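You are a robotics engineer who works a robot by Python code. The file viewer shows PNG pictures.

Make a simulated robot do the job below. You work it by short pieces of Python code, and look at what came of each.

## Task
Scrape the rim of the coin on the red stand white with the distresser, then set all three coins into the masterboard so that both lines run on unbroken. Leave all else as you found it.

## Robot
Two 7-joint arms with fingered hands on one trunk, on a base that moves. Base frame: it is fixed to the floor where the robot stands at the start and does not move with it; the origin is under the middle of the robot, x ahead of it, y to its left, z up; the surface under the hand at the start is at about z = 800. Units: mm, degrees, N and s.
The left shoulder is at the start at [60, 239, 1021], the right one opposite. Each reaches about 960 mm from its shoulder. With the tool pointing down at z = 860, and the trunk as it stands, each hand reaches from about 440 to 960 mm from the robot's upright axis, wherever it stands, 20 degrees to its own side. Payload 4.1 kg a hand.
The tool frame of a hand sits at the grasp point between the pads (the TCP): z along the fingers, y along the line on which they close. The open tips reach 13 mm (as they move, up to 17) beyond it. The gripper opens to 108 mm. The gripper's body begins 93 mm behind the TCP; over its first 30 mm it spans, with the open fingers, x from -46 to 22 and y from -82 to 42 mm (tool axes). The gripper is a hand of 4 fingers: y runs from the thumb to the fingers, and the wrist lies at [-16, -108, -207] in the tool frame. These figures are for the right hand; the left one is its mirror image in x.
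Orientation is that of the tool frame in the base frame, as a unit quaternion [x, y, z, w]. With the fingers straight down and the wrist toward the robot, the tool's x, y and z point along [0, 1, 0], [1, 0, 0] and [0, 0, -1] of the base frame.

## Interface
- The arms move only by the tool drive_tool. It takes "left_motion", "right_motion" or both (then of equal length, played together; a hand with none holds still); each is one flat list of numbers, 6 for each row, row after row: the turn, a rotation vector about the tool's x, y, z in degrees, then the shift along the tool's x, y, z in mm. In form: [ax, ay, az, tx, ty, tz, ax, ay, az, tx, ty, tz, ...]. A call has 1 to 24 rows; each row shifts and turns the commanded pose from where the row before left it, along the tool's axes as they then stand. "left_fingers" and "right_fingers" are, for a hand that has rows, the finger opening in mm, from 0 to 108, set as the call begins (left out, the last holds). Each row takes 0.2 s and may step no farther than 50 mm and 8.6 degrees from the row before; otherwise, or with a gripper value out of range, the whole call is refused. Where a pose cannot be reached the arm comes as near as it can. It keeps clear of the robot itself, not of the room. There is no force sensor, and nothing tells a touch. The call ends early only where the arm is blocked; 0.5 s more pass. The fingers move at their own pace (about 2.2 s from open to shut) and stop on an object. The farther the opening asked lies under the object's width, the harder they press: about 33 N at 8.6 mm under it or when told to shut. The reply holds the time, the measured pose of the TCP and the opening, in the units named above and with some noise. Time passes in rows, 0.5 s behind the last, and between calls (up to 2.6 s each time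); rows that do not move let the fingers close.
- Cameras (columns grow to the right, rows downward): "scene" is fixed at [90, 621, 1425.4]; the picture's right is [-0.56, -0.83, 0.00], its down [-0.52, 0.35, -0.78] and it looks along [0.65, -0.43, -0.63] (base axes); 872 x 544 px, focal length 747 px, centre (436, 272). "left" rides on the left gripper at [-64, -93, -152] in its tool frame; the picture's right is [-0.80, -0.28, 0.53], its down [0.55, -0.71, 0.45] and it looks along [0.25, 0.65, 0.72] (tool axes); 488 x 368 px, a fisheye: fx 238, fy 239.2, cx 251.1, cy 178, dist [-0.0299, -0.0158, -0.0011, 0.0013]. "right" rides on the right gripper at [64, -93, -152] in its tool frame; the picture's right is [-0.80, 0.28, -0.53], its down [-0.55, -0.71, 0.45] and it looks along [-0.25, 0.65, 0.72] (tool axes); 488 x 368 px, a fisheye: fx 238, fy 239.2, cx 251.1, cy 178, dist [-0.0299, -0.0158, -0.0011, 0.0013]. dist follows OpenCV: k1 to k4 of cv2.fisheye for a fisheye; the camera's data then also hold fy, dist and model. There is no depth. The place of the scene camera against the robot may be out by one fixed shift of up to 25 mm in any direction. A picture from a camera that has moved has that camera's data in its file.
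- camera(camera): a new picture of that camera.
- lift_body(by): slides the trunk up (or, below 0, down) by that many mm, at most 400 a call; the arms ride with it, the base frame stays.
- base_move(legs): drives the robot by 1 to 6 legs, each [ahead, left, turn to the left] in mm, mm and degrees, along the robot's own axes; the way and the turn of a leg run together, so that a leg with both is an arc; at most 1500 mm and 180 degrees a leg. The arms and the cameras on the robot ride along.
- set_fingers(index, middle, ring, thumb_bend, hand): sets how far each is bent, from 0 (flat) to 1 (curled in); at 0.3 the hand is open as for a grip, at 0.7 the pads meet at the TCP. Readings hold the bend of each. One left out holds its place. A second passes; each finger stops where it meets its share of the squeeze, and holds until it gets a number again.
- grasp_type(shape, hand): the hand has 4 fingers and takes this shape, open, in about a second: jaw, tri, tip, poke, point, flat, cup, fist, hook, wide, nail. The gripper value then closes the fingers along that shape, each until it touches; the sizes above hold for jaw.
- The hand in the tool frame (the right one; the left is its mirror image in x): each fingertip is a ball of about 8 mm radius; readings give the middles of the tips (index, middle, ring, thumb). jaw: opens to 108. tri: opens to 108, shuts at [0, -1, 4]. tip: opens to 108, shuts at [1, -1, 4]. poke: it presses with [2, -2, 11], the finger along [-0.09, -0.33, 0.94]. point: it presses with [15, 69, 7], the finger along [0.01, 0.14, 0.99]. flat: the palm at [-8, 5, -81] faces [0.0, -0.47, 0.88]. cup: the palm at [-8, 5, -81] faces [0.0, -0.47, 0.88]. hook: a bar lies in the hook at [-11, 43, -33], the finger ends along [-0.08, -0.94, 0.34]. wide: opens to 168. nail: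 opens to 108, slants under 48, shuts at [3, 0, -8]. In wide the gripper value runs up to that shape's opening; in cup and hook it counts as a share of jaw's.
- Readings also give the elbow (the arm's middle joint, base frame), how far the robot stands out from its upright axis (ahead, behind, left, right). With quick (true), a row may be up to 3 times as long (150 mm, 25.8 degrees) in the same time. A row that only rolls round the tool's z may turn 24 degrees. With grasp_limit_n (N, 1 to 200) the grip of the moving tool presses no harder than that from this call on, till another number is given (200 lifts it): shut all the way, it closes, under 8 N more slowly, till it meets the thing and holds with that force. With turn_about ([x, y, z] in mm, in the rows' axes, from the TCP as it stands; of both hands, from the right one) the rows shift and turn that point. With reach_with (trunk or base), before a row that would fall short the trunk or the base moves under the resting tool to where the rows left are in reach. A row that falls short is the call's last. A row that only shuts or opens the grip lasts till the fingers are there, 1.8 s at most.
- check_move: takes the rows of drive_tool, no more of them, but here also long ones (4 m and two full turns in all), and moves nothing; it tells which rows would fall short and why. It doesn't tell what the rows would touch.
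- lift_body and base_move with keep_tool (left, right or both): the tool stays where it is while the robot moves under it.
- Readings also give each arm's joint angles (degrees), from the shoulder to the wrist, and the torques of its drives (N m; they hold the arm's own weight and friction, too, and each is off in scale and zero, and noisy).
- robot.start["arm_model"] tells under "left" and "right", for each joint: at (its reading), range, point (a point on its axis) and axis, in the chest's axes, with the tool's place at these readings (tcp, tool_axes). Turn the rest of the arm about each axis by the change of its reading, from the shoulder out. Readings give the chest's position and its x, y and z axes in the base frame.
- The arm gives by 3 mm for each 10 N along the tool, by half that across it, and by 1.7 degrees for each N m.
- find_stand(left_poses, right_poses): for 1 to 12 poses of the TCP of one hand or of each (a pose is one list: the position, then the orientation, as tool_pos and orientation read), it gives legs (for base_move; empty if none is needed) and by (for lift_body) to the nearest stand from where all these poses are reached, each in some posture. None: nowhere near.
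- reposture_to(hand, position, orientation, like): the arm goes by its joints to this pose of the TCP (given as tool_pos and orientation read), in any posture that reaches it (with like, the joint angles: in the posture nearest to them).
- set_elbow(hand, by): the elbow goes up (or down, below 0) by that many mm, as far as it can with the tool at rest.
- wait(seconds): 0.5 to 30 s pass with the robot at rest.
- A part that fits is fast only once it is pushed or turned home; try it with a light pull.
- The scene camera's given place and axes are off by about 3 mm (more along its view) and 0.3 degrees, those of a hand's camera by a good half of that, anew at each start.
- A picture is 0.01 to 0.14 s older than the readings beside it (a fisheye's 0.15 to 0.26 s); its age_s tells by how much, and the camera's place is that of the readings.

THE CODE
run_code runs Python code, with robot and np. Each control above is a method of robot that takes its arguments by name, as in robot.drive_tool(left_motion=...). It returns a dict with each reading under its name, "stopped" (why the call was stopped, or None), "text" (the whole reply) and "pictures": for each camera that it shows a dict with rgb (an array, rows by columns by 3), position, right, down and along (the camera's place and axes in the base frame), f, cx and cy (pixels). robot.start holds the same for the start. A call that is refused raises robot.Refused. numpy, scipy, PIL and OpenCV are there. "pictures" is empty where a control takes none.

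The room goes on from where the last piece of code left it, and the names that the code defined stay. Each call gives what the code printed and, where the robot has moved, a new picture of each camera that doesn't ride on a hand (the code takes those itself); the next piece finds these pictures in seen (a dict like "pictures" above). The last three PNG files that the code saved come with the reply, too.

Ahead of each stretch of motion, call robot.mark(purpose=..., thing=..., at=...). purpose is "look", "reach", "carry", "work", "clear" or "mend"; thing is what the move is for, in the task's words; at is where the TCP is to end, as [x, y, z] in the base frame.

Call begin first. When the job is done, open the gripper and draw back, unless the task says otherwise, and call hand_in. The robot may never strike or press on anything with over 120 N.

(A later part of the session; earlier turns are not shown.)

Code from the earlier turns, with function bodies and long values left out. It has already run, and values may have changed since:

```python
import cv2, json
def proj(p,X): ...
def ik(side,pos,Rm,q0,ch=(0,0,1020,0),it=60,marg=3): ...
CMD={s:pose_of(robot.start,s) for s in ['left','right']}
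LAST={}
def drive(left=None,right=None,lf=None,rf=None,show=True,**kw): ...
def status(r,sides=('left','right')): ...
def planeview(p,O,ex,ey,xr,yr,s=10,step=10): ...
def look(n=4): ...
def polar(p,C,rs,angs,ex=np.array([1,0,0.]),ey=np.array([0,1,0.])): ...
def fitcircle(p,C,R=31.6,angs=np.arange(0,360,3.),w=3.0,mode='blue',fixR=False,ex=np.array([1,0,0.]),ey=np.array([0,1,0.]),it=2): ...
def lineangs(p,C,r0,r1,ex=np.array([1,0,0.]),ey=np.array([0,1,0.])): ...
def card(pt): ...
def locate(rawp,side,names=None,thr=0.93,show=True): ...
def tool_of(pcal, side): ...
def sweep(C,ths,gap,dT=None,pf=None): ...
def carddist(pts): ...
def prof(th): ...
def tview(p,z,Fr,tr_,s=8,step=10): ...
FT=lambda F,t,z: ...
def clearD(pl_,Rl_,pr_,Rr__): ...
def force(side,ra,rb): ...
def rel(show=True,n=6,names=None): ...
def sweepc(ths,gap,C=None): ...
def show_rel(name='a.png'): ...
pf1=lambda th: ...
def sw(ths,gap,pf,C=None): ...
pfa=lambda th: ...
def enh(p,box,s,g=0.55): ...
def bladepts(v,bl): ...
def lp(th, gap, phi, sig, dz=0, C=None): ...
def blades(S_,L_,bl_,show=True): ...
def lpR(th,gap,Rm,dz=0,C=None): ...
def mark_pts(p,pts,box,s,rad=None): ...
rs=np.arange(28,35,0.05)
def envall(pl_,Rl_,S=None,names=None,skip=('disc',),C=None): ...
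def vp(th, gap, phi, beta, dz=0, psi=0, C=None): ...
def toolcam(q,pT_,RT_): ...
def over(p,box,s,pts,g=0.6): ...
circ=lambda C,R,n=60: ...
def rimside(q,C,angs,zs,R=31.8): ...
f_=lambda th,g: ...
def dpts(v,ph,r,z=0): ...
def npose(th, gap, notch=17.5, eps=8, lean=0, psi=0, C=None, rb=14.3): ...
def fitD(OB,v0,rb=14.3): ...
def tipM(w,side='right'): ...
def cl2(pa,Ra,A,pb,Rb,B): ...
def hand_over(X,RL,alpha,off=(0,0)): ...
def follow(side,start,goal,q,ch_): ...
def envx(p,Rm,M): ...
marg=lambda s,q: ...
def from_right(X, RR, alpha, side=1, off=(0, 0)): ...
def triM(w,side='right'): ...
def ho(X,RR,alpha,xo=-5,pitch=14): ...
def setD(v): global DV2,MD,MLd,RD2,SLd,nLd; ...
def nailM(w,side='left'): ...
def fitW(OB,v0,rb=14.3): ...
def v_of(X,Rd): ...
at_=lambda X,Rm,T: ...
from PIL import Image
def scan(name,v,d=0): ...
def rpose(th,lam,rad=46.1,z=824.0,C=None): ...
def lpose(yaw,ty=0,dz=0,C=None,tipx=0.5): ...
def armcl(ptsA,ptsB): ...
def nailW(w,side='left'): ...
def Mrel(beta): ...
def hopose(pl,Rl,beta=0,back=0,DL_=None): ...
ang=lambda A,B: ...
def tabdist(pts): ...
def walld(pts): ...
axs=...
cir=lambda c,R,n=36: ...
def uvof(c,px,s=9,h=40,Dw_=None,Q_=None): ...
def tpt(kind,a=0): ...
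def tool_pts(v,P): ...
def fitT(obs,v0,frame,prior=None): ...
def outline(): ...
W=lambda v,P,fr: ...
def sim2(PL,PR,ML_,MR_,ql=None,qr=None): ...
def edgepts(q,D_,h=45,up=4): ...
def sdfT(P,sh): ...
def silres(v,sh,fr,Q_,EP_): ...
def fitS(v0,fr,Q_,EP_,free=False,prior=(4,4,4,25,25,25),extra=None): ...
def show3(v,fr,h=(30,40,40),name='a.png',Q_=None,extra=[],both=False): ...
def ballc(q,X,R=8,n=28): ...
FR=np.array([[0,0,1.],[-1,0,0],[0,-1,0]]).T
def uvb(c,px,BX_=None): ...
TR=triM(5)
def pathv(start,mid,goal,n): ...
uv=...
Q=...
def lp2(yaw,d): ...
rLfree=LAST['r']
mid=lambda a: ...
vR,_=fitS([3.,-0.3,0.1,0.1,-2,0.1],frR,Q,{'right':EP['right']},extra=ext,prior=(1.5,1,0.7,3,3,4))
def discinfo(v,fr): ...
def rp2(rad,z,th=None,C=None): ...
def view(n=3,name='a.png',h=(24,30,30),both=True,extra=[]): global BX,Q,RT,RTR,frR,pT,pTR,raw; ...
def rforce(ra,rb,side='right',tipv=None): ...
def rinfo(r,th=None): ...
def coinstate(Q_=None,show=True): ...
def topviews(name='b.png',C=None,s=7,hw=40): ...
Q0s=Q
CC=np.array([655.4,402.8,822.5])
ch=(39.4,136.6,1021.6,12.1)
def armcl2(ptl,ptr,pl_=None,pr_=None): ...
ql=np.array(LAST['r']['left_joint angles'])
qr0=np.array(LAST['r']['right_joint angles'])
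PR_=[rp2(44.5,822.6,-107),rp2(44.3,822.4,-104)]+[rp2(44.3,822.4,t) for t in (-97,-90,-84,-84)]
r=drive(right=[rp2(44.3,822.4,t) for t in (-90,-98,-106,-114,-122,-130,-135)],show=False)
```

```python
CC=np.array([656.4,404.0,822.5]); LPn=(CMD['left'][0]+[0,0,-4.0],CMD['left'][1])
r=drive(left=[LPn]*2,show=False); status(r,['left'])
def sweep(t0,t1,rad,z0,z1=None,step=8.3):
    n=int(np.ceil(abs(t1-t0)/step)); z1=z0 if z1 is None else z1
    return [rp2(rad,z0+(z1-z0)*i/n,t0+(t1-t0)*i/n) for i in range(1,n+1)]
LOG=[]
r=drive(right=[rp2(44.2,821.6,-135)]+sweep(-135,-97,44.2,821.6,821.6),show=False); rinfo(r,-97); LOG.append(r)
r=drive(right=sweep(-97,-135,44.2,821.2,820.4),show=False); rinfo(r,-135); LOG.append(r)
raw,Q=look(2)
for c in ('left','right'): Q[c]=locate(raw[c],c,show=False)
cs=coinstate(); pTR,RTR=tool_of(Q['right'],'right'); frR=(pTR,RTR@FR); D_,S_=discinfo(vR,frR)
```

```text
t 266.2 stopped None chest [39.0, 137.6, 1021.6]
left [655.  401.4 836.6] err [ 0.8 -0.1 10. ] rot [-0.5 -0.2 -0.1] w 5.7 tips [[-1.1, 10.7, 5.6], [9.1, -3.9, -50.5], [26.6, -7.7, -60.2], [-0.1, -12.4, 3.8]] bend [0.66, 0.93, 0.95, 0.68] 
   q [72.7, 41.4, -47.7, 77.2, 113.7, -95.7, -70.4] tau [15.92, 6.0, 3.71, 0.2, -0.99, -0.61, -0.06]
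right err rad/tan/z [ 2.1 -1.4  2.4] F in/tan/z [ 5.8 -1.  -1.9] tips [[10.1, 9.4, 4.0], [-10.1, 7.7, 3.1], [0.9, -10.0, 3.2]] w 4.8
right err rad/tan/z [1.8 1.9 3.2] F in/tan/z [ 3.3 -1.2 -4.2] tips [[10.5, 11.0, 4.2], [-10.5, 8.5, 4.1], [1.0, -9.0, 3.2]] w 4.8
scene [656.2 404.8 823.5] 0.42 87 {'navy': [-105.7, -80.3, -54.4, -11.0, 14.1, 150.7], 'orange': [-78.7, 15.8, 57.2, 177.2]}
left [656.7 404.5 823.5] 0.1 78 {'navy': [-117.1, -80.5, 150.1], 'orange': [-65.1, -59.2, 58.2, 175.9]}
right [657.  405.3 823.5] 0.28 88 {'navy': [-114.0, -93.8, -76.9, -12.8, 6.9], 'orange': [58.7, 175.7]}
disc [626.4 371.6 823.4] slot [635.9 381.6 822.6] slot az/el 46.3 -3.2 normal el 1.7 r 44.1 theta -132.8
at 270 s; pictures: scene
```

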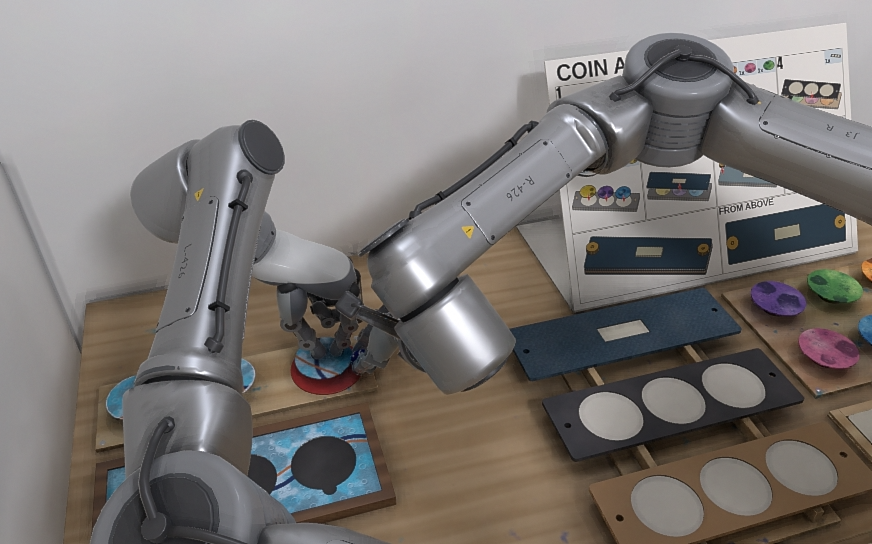

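```python
CC=np.array([656.7,404.7,822.5]); view(6); topviews(s=7)
```

```text
disc [626.4 371.6 823.4] slot [635.9 381.6 822.6] slot az/el 46.3 -3.2 normal el 1.7 r 44.9 theta -132.5
at 270 s; pictures: a.png, b.png
```

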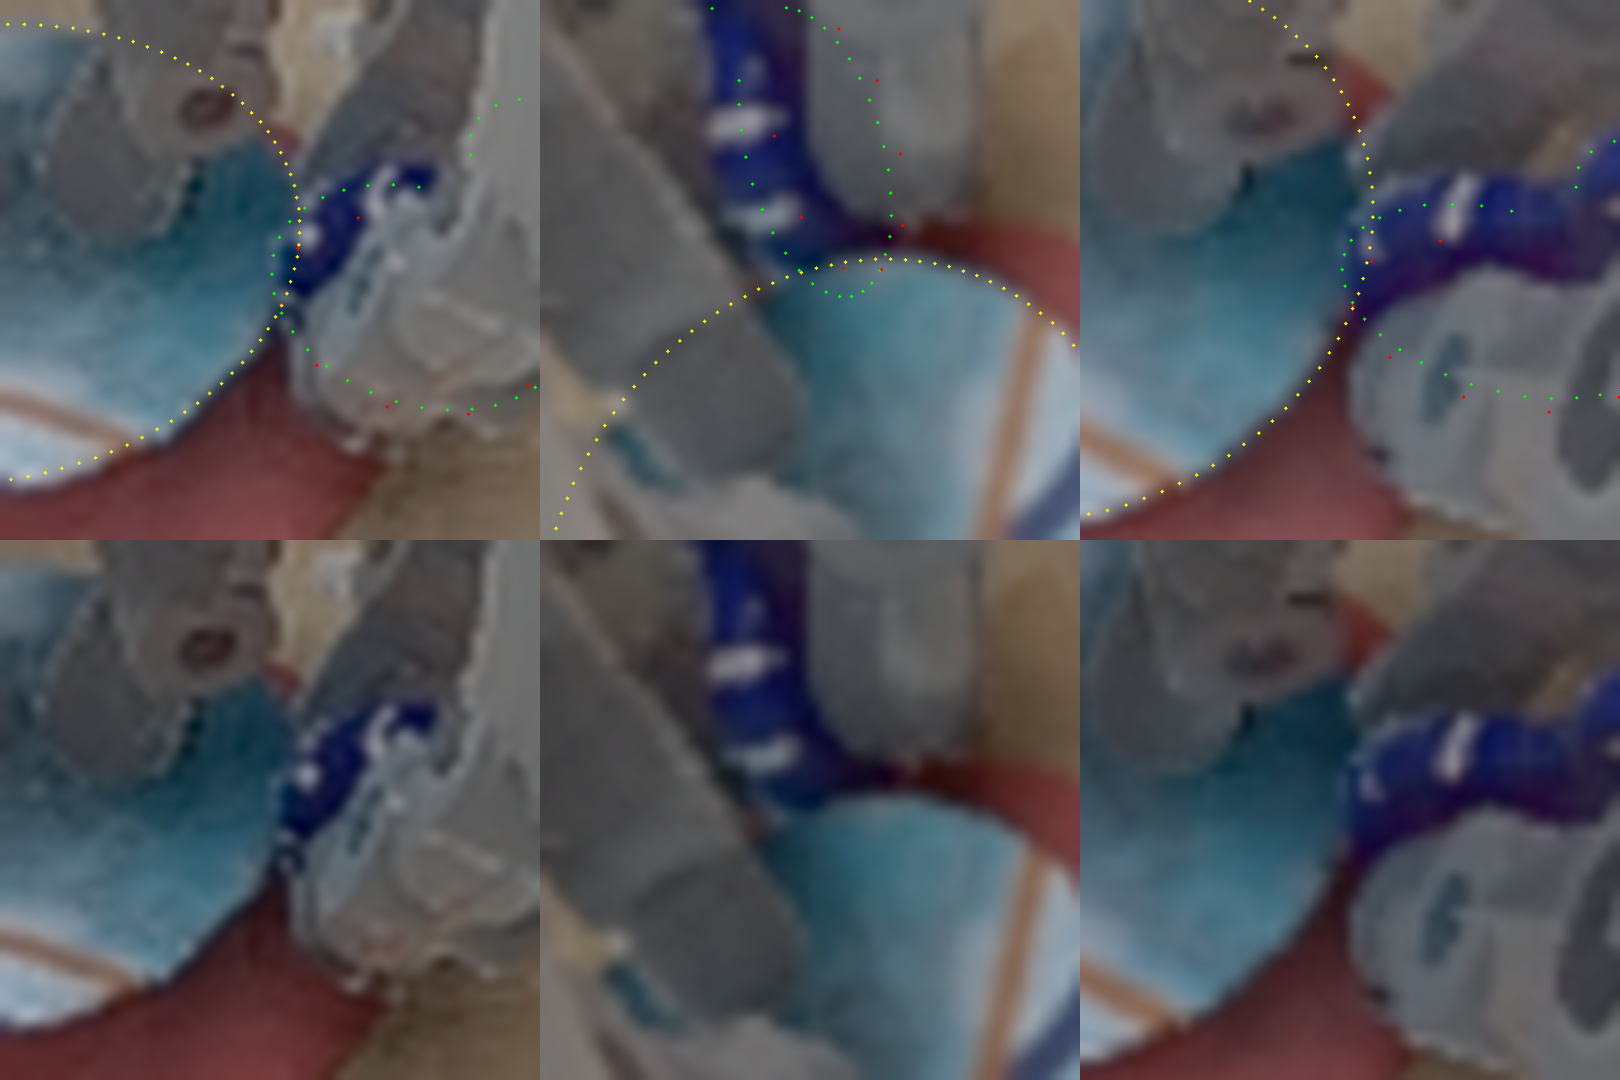

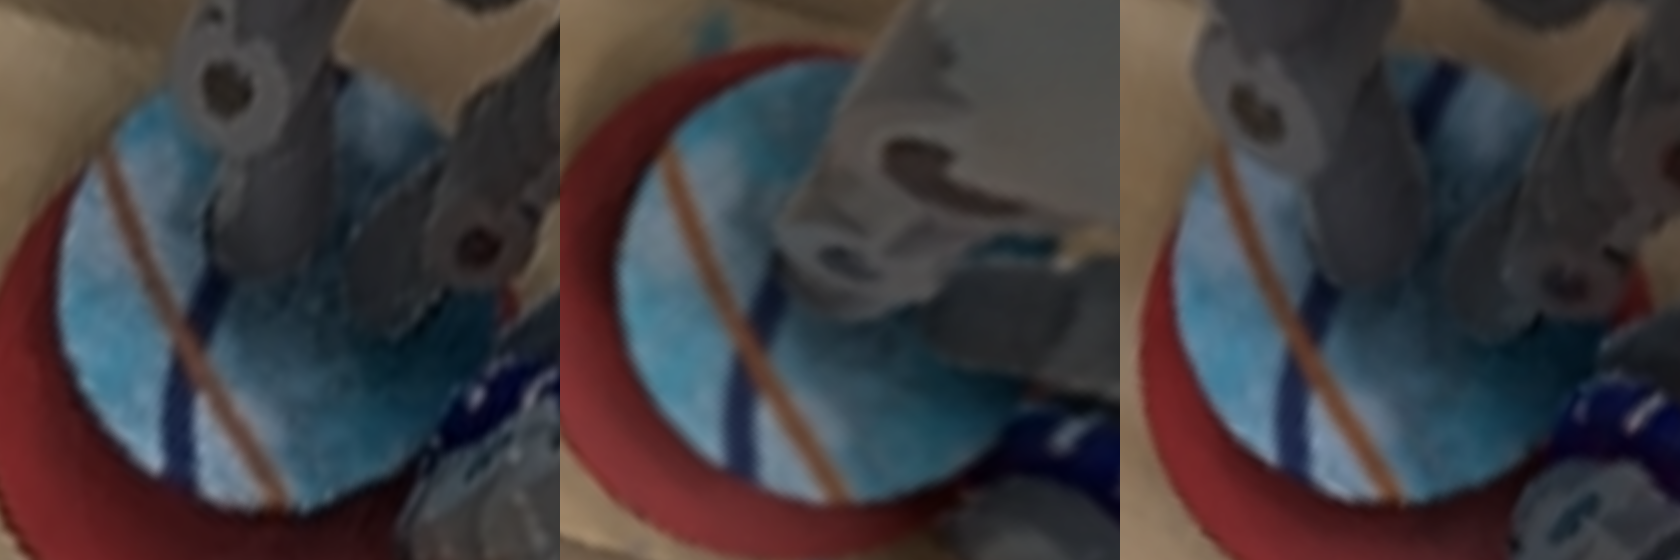

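```python
r=drive(right=[rp2(44.2,820.8,-134)]+sweep(-134,-82,44.2,820.8,821.2),show=False); rinfo(r,-82); LOG.append(r)
view(6); cs=coinstate(); topviews(s=7)
def unwrap(q,C,a0=-180,a1=180,r0=27,r1=35,z=823.5):
    angs=np.arange(a0,a1,0.25); im=polar(q,np.array([C[0],C[1],z]),np.arange(r0,r1,0.125),angs)
    im=np.transpose(im,(1,0,2)); im=(np.clip(im/255.*1.3,0,1)**0.7*255).astype(np.uint8).copy()
    for a in range(int(np.ceil(a0/20)*20),a1,20): cv2.putText(im,str(a),(int((a-a0)*4),10),0,0.35,(255,255,0),1)
    return im
Image.fromarray(np.vstack([unwrap(Q[c],cs[c]) for c in ('scene','left','right')]+[unwrap(Q['right'],(688,507.3))])).save('c.png')
```

```text
right err rad/tan/z [ 2.7 -0.2  3.5] F in/tan/z [ 2.2 -3.8 -0.3] tips [[10.4, 9.4, 2.9], [-9.6, 8.0, 3.6], [0.9, -9.5, 2.9]] w 5.8
disc [662.8 359.3 823.8] slot [660.8 372.9 822.9] slot az/el 98.1 -3.7 normal el 1.5 r 45.8 theta -82.4
scene [656.1 405.1 823.5] 0.21 84 {'navy': [-79.5, -47.2, 14.9, 150.5], 'orange': [-79.9, 15.9, 58.5, 177.6]}
left [656.8 405.1 823.5] 0.1 84 {'navy': [-97.6, -81.3, -70.0, 150.5], 'orange': [59.1, 176.8]}
right [656.8 404.7 823.5] 0.2 87 {'navy': [-66.2, -30.5, 149.4], 'orange': [176.4]}
at 272 s; pictures: scene, a.png, b.png, c.png
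```

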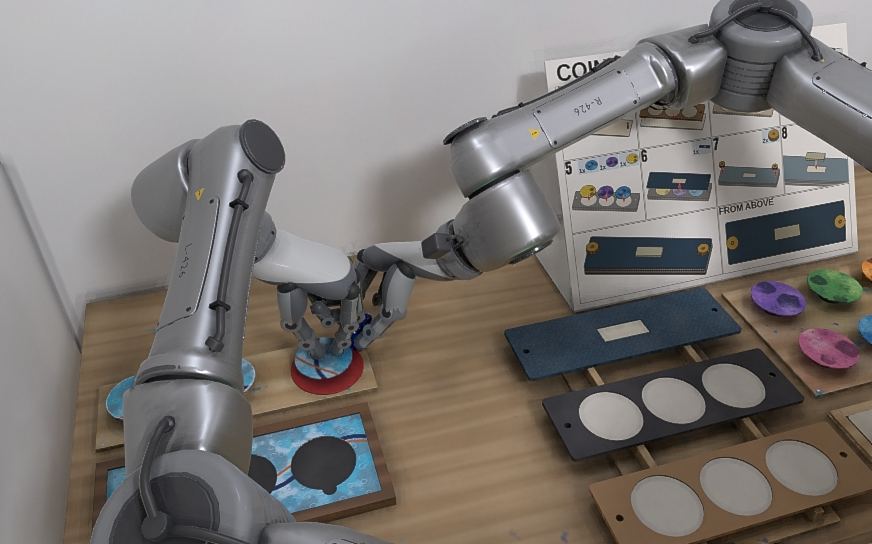

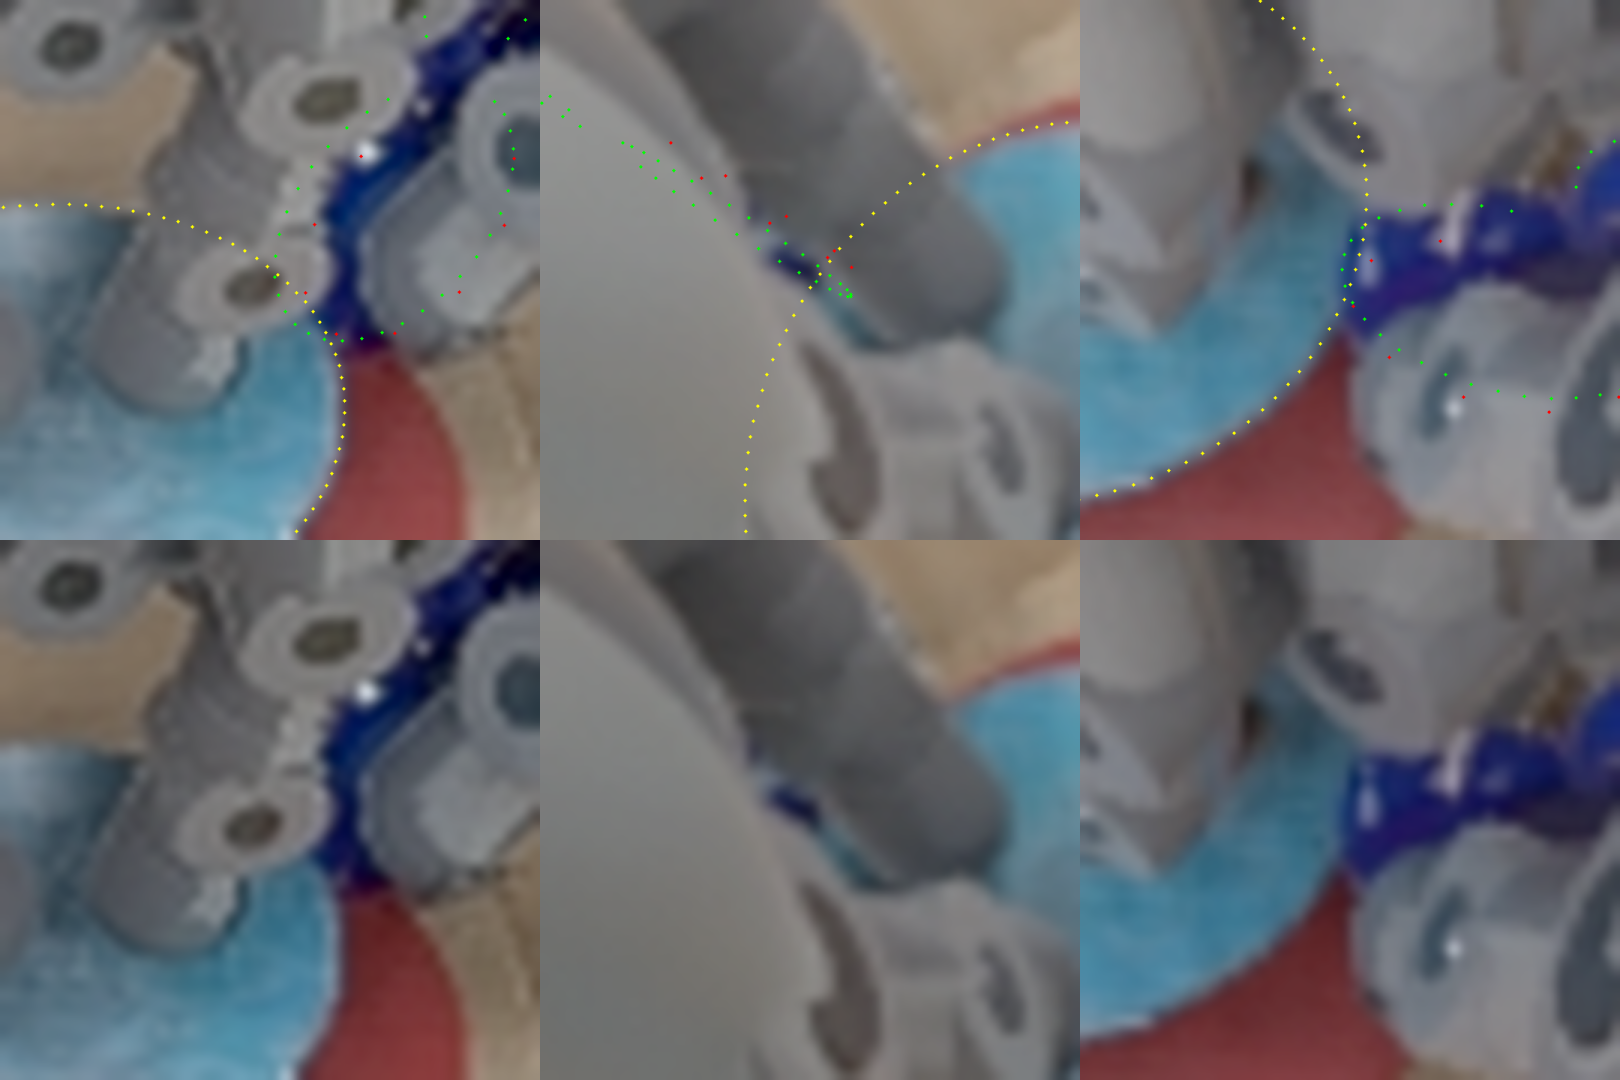

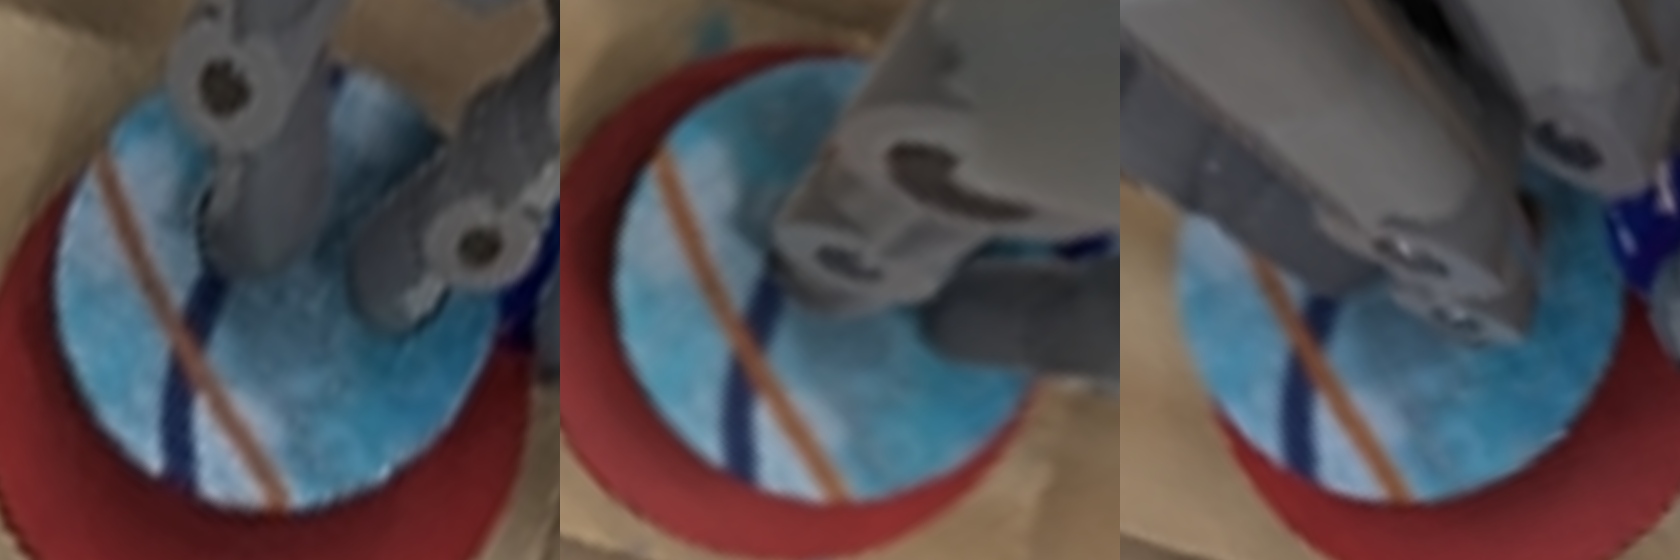

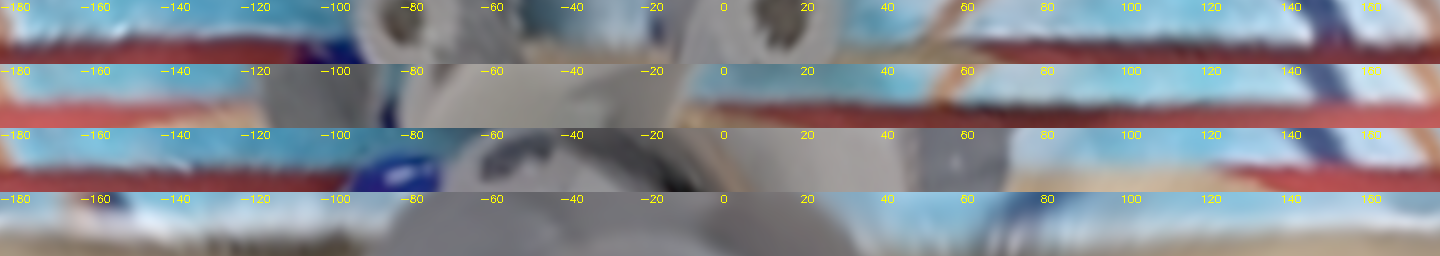

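```python
def unw2(q,C,a0,a1,z=823.5,r0=26,r1=36,k=12):
    angs=np.arange(a0,a1,1/k); im=polar(q,np.array([C[0],C[1],z]),np.arange(r0,r1,0.08),angs)
    im=np.transpose(im,(1,0,2)); im=(np.clip(im/255.*1.25,0,1)**0.8*255).astype(np.uint8).copy()
    for a in range(int(np.ceil(a0/10)*10),a1,10): cv2.putText(im,str(a),(int((a-a0)*k),12),0,0.4,(255,255,0),1)
    return im
raw,Q2=look(10)
for c in ('left','right'): Q2[c]=locate(raw[c],c,show=False)
ims=[unw2(Q0s['scene'],(654.1,402.4),-200,-80),unw2(Q2['scene'],cs['scene'],-200,-80),unw2(Q0s['right'],(654.9,402.3),-200,-80),unw2(Q2['right'],cs['right'],-200,-80),unw2(Q0s['left'],(654.7,402.1),-200,-80),unw2(Q2['left'],cs['left'],-200,-80),unw2(Q2['right'],(688,507.3),100,220)]
Image.fromarray(np.vstack(ims)).save('c.png')
```

```text
at 272 s; pictures: c.png
```

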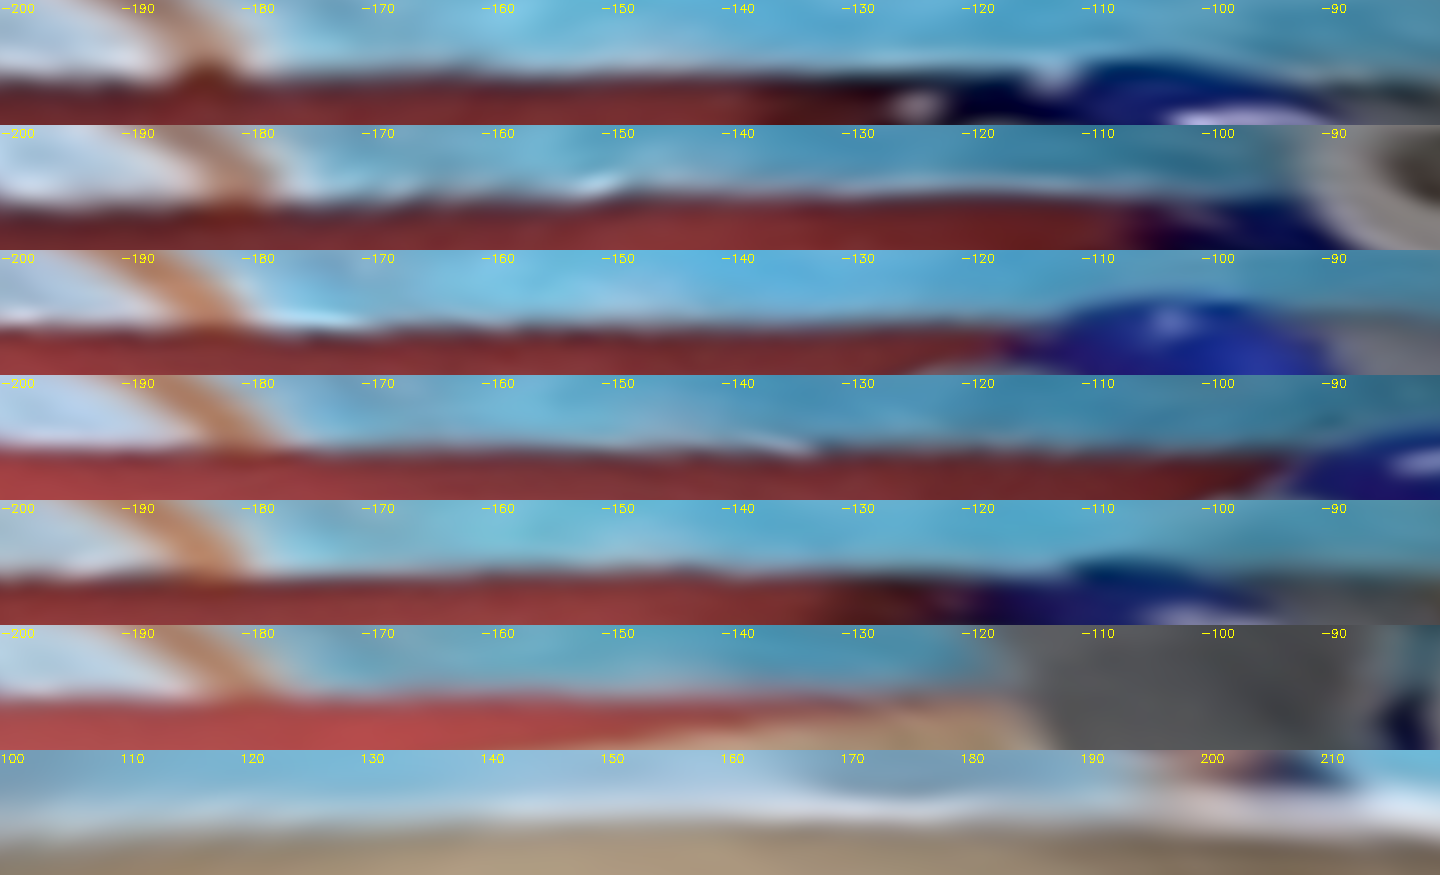

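```python
CC=np.array([656.6,404.9,822.5])
rows=[]; zs=np.linspace(822.4,820.6,8); a,b=-88,-134
for i,z in enumerate(zs):
    t0,t1=(a,b) if i%2==0 else (b,a)
    rows+=[rp2(44.2,z,(t0+t1)/2),rp2(44.2,z,t1),rp2(44.2,z,t1)]
rows[0]=rp2(44.2,zs[0],-107); rows[1]=rp2(44.2,zs[0],-130); 
r=drive(right=rows,quick=True,show=False); rinfo(r,-88); status(r,['left'])
view(6); cs=coinstate(); topviews(s=7)
ims=[unw2(Q[c],cs[c],-200,-80) for c in ('scene','right','left')]; Image.fromarray(np.vstack(ims)).save('c.png')
```

```text
right err rad/tan/z [ 2.8 -1.3  2.7] F in/tan/z [ 2.2 -0.8 -2. ] tips [[10.2, 9.7, 4.4], [-9.6, 8.0, 3.6], [0.9, -9.5, 2.9]] w 5.2
t 277.3 stopped None chest [39.1, 136.6, 1016.5]
left [655.1 399.  836.8] err [ 0.9 -2.5 10.2] rot [-0.6 -0.  -0.1] w 5.9 tips [[-1.2, 10.0, 5.4], [9.1, -3.9, -50.5], [26.6, -7.7, -60.2], [0.6, -12.5, 3.3]] bend [0.67, 0.93, 0.95, 0.67] 
   q [73.8, 41.9, -49.2, 76.8, 115.3, -95.0, -70.7] tau [16.18, 6.76, 5.21, -0.06, -1.53, -0.49, -0.27]
disc [658.1 358.7 822.6] slot [657.4 372.5 821.7] slot az/el 93.0 -3.7 normal el 1.6 r 46.2 theta -88.1
scene [657.2 407.3 823.5] 0.25 90 {'navy': [-54.7, -16.8, 12.3, 153.4], 'orange': [-83.8, 14.1, 60.8, -179.5]}
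left [657.7 407.2 823.5] 0.11 83 {'navy': [-98.9, -82.8, -70.5, 152.9], 'orange': [61.7, 179.4]}
right [657.7 407.  823.5] 0.21 87 {'navy': [-70.8, 36.2, 152.0], 'orange': [179.1]}
at 277 s; pictures: scene, a.png, b.png, c.png
```

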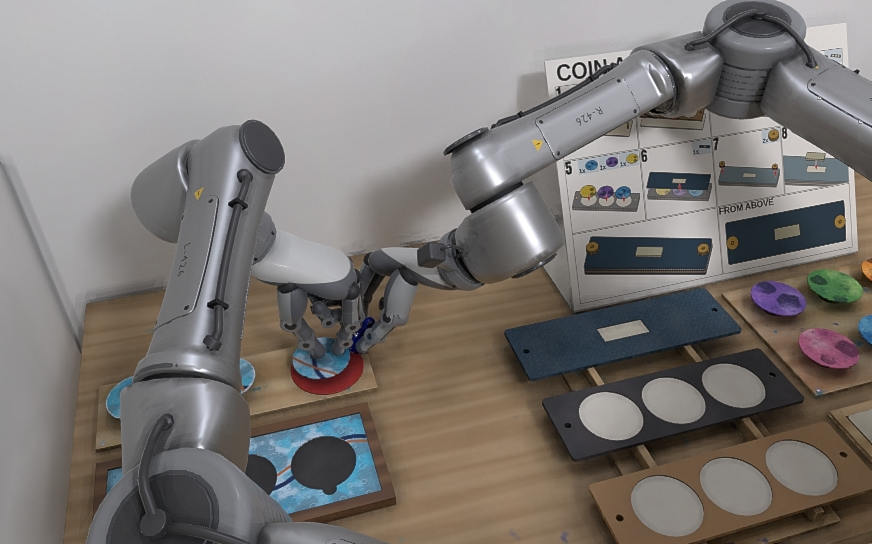

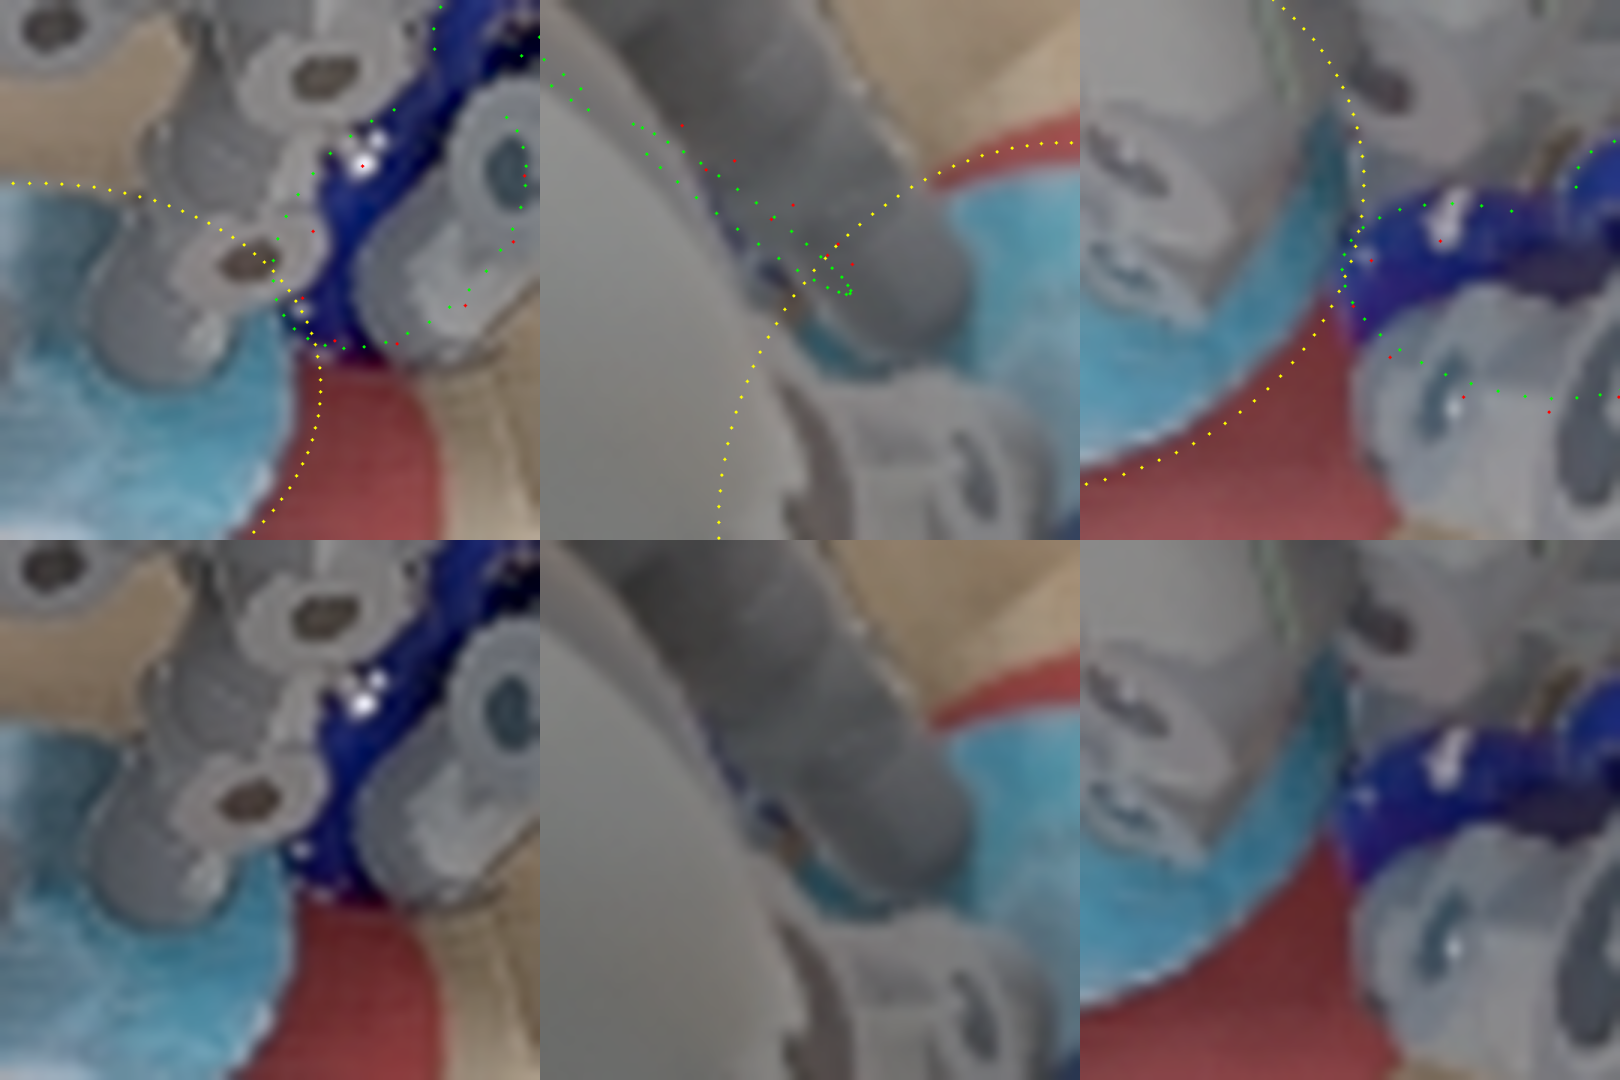

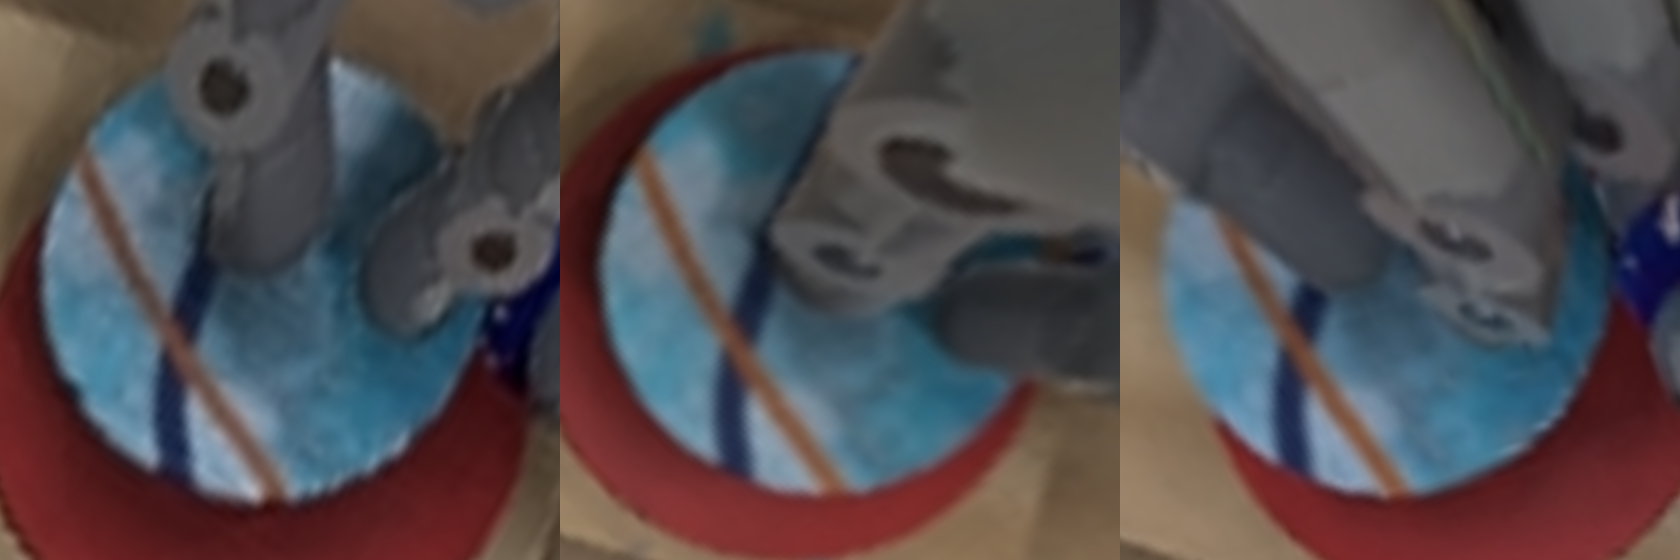

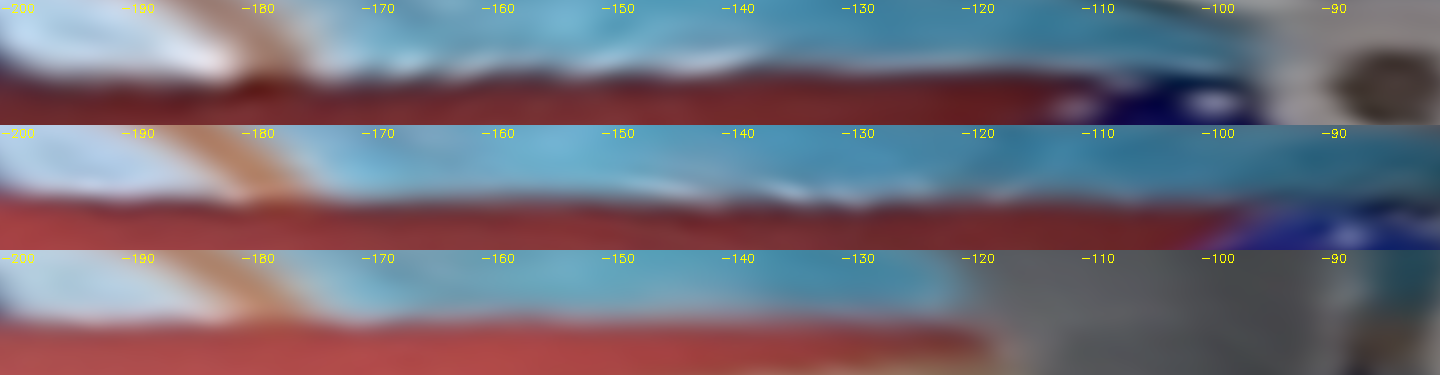

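```python
CC=np.array([657.6,407.1,822.5])
def scrub(a,b,n,rad,z,t0):
    rows=[]; cur=t0
    for i in range(n):
        tg=b if i%2==0 else a; rows+=sweep(cur,tg,rad,z,z); cur=tg
    return rows,cur
rows=[rp2(45.2,821.4,-90)]+sweep(-90,-106,44.4,821.4)
r=drive(right=rows,show=False); rinfo(r,-106)
rows,cur=scrub(-106,-130,8,44.4,821.4,-106)
r=drive(right=rows,show=False); rinfo(r,cur)
view(3); cs=coinstate()
```

```text
right err rad/tan/z [2.8 0.4 2. ] F in/tan/z [ 5.5 -1.6 -2.2] tips [[10.2, 9.7, 4.4], [-9.6, 8.0, 3.6], [0.9, -9.5, 2.9]] w 5.3
right err rad/tan/z [ 2.  -0.8  3.1] F in/tan/z [ 2.2  0.3 -3.8] tips [[10.2, 9.7, 4.4], [-9.6, 8.0, 3.6], [1.1, -9.0, 1.7]] w 5.6
disc [644.7 364.3 823.4] slot [648.3 377.6 822.7] slot az/el 74.9 -3.0 normal el 1.5 r 44.7 theta -106.8
scene [657.8 408.2 823.5] 0.29 92 {'navy': [-101.7, -59.4, -15.3, 12.4, 153.7], 'orange': [-86.0, 12.8, 61.2, -179.3]}
left [658.2 408.1 823.5] 0.1 84 {'navy': [-96.4, -83.1, -70.3, 153.6], 'orange': [61.9, 179.8]}
right [658.2 408.1 823.5] 0.25 84 {'navy': [-67.1, -8.9, 22.0, 152.7], 'orange': [63.1, 179.4]}
at 284 s; pictures: scene, a.png
```

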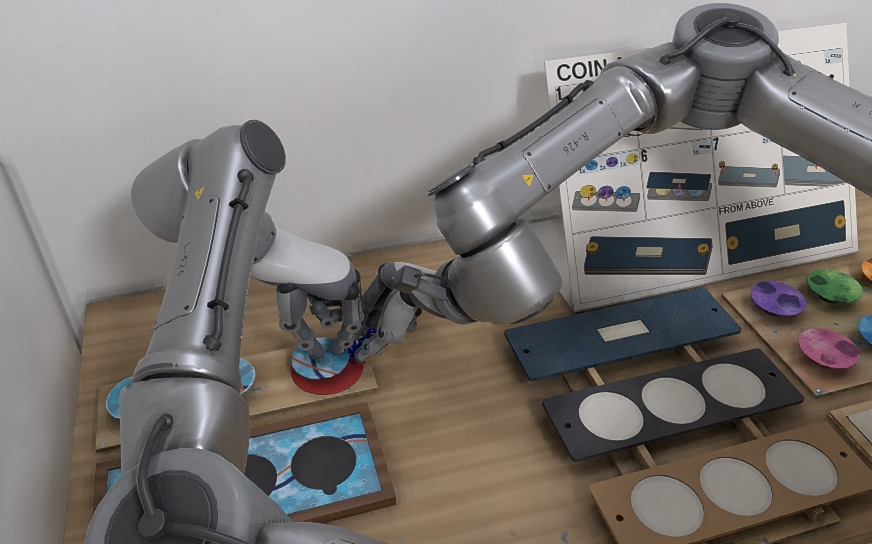

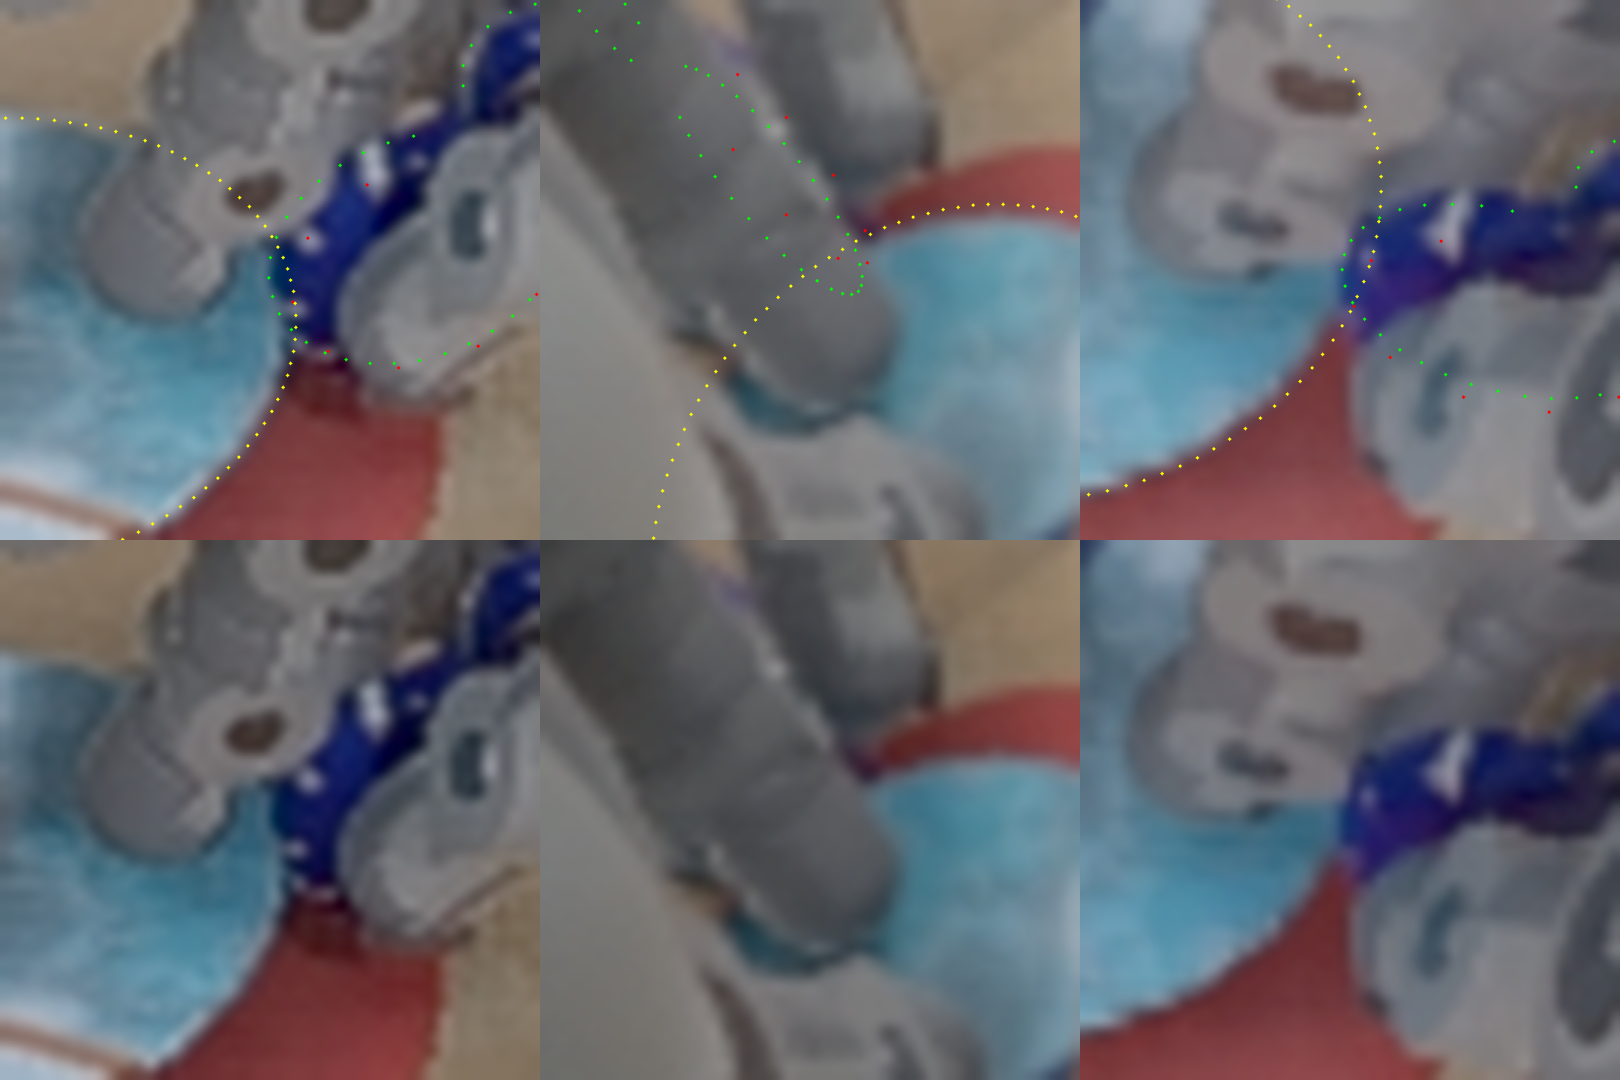

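```python
CC=np.array([658.1,408.1,822.5])
r=drive(right=sweep(-106,-90,44.6,821.4)+[rp2(46,821.8,-84),rp2(50,823,-80)],show=False); rinfo(r,-80)
view(12); cs=coinstate(); Q3=Q
import matplotlib; matplotlib.use('Agg'); import matplotlib.pyplot as plt
fig,axs=plt.subplots(3,3,figsize=(16,11)); rs=np.arange(27,36,0.1)
for j,(nm,Qx,Cx,rot) in enumerate((('before',Q0s,{'scene':(654.1,402.4),'left':(654.7,402.1),'right':(654.9,402.3)},0),('5 passes',Q2,{'scene':(656.1,405.1),'left':(656.8,405.1),'right':(656.8,404.7)},0),('now',Q3,cs,0))):
    for i,c in enumerate(('scene','left','right')):
        for a0,a1 in ((-175,-155),(-155,-135),(-132,-114),(-114,-100),(80,110),(110,135)):
            im=polar(Qx[c],np.array([Cx[c][0],Cx[c][1],823.5]),rs,np.arange(a0,a1,0.25)).mean(0); axs[i,j].plot(rs,im[:,1],label=f'{a0}..{a1}',lw=2.5 if a0==-132 else 1)
        axs[i,j].set_title(nm+' '+c+' G'); axs[i,j].grid()
axs[0,0].legend(); plt.tight_layout(); plt.savefig('c.png',dpi=85); plt.close()
uv=proj(Q['right'],[CC[0],CC[1],823])[0].astype(int); a=enh(Q['right'],(uv[0]-48,uv[1]-40,uv[0]+48,uv[1]+45),10,0.8); Image.fromarray(a).save('b.png')
```

```text
right err rad/tan/z [ 1.4 -1.6  2.5] F in/tan/z [ 1.3 -1.9  2.3] tips [[10.2, 9.7, 4.4], [-9.6, 8.0, 3.6], [1.1, -9.0, 1.7]] w 5.7
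disc [666.3 360.3 823.6] slot [663.7 373.9 822.7] slot az/el 100.5 -3.6 normal el 1.6 r 48.5 theta -80.3
scene [657.7 408.4 823.5] 0.2 91 {'navy': [-53.6, -17.9, 11.0, 154.2], 'orange': [-83.3, 12.4, 61.8, -178.8]}
left [658.2 408.4 823.5] 0.1 84 {'navy': [-95.7, -70.4, -20.6, -7.7, 153.9], 'orange': [62.7, -179.8]}
right [658.3 408.  823.5] 0.29 85 {'navy': [-74.3, -51.5, -22.7, 153.3], 'orange': [179.9]}
Traceback (most recent call last):
  File "code206", line 5, in <module>
    import matplotlib; matplotlib.use('Agg'); import matplotlib.pyplot as plt
    ^^^^^^^^^^^^^^^^^
ModuleNotFoundError: No module named 'matplotlib'
at 286 s; pictures: scene, a.png
```

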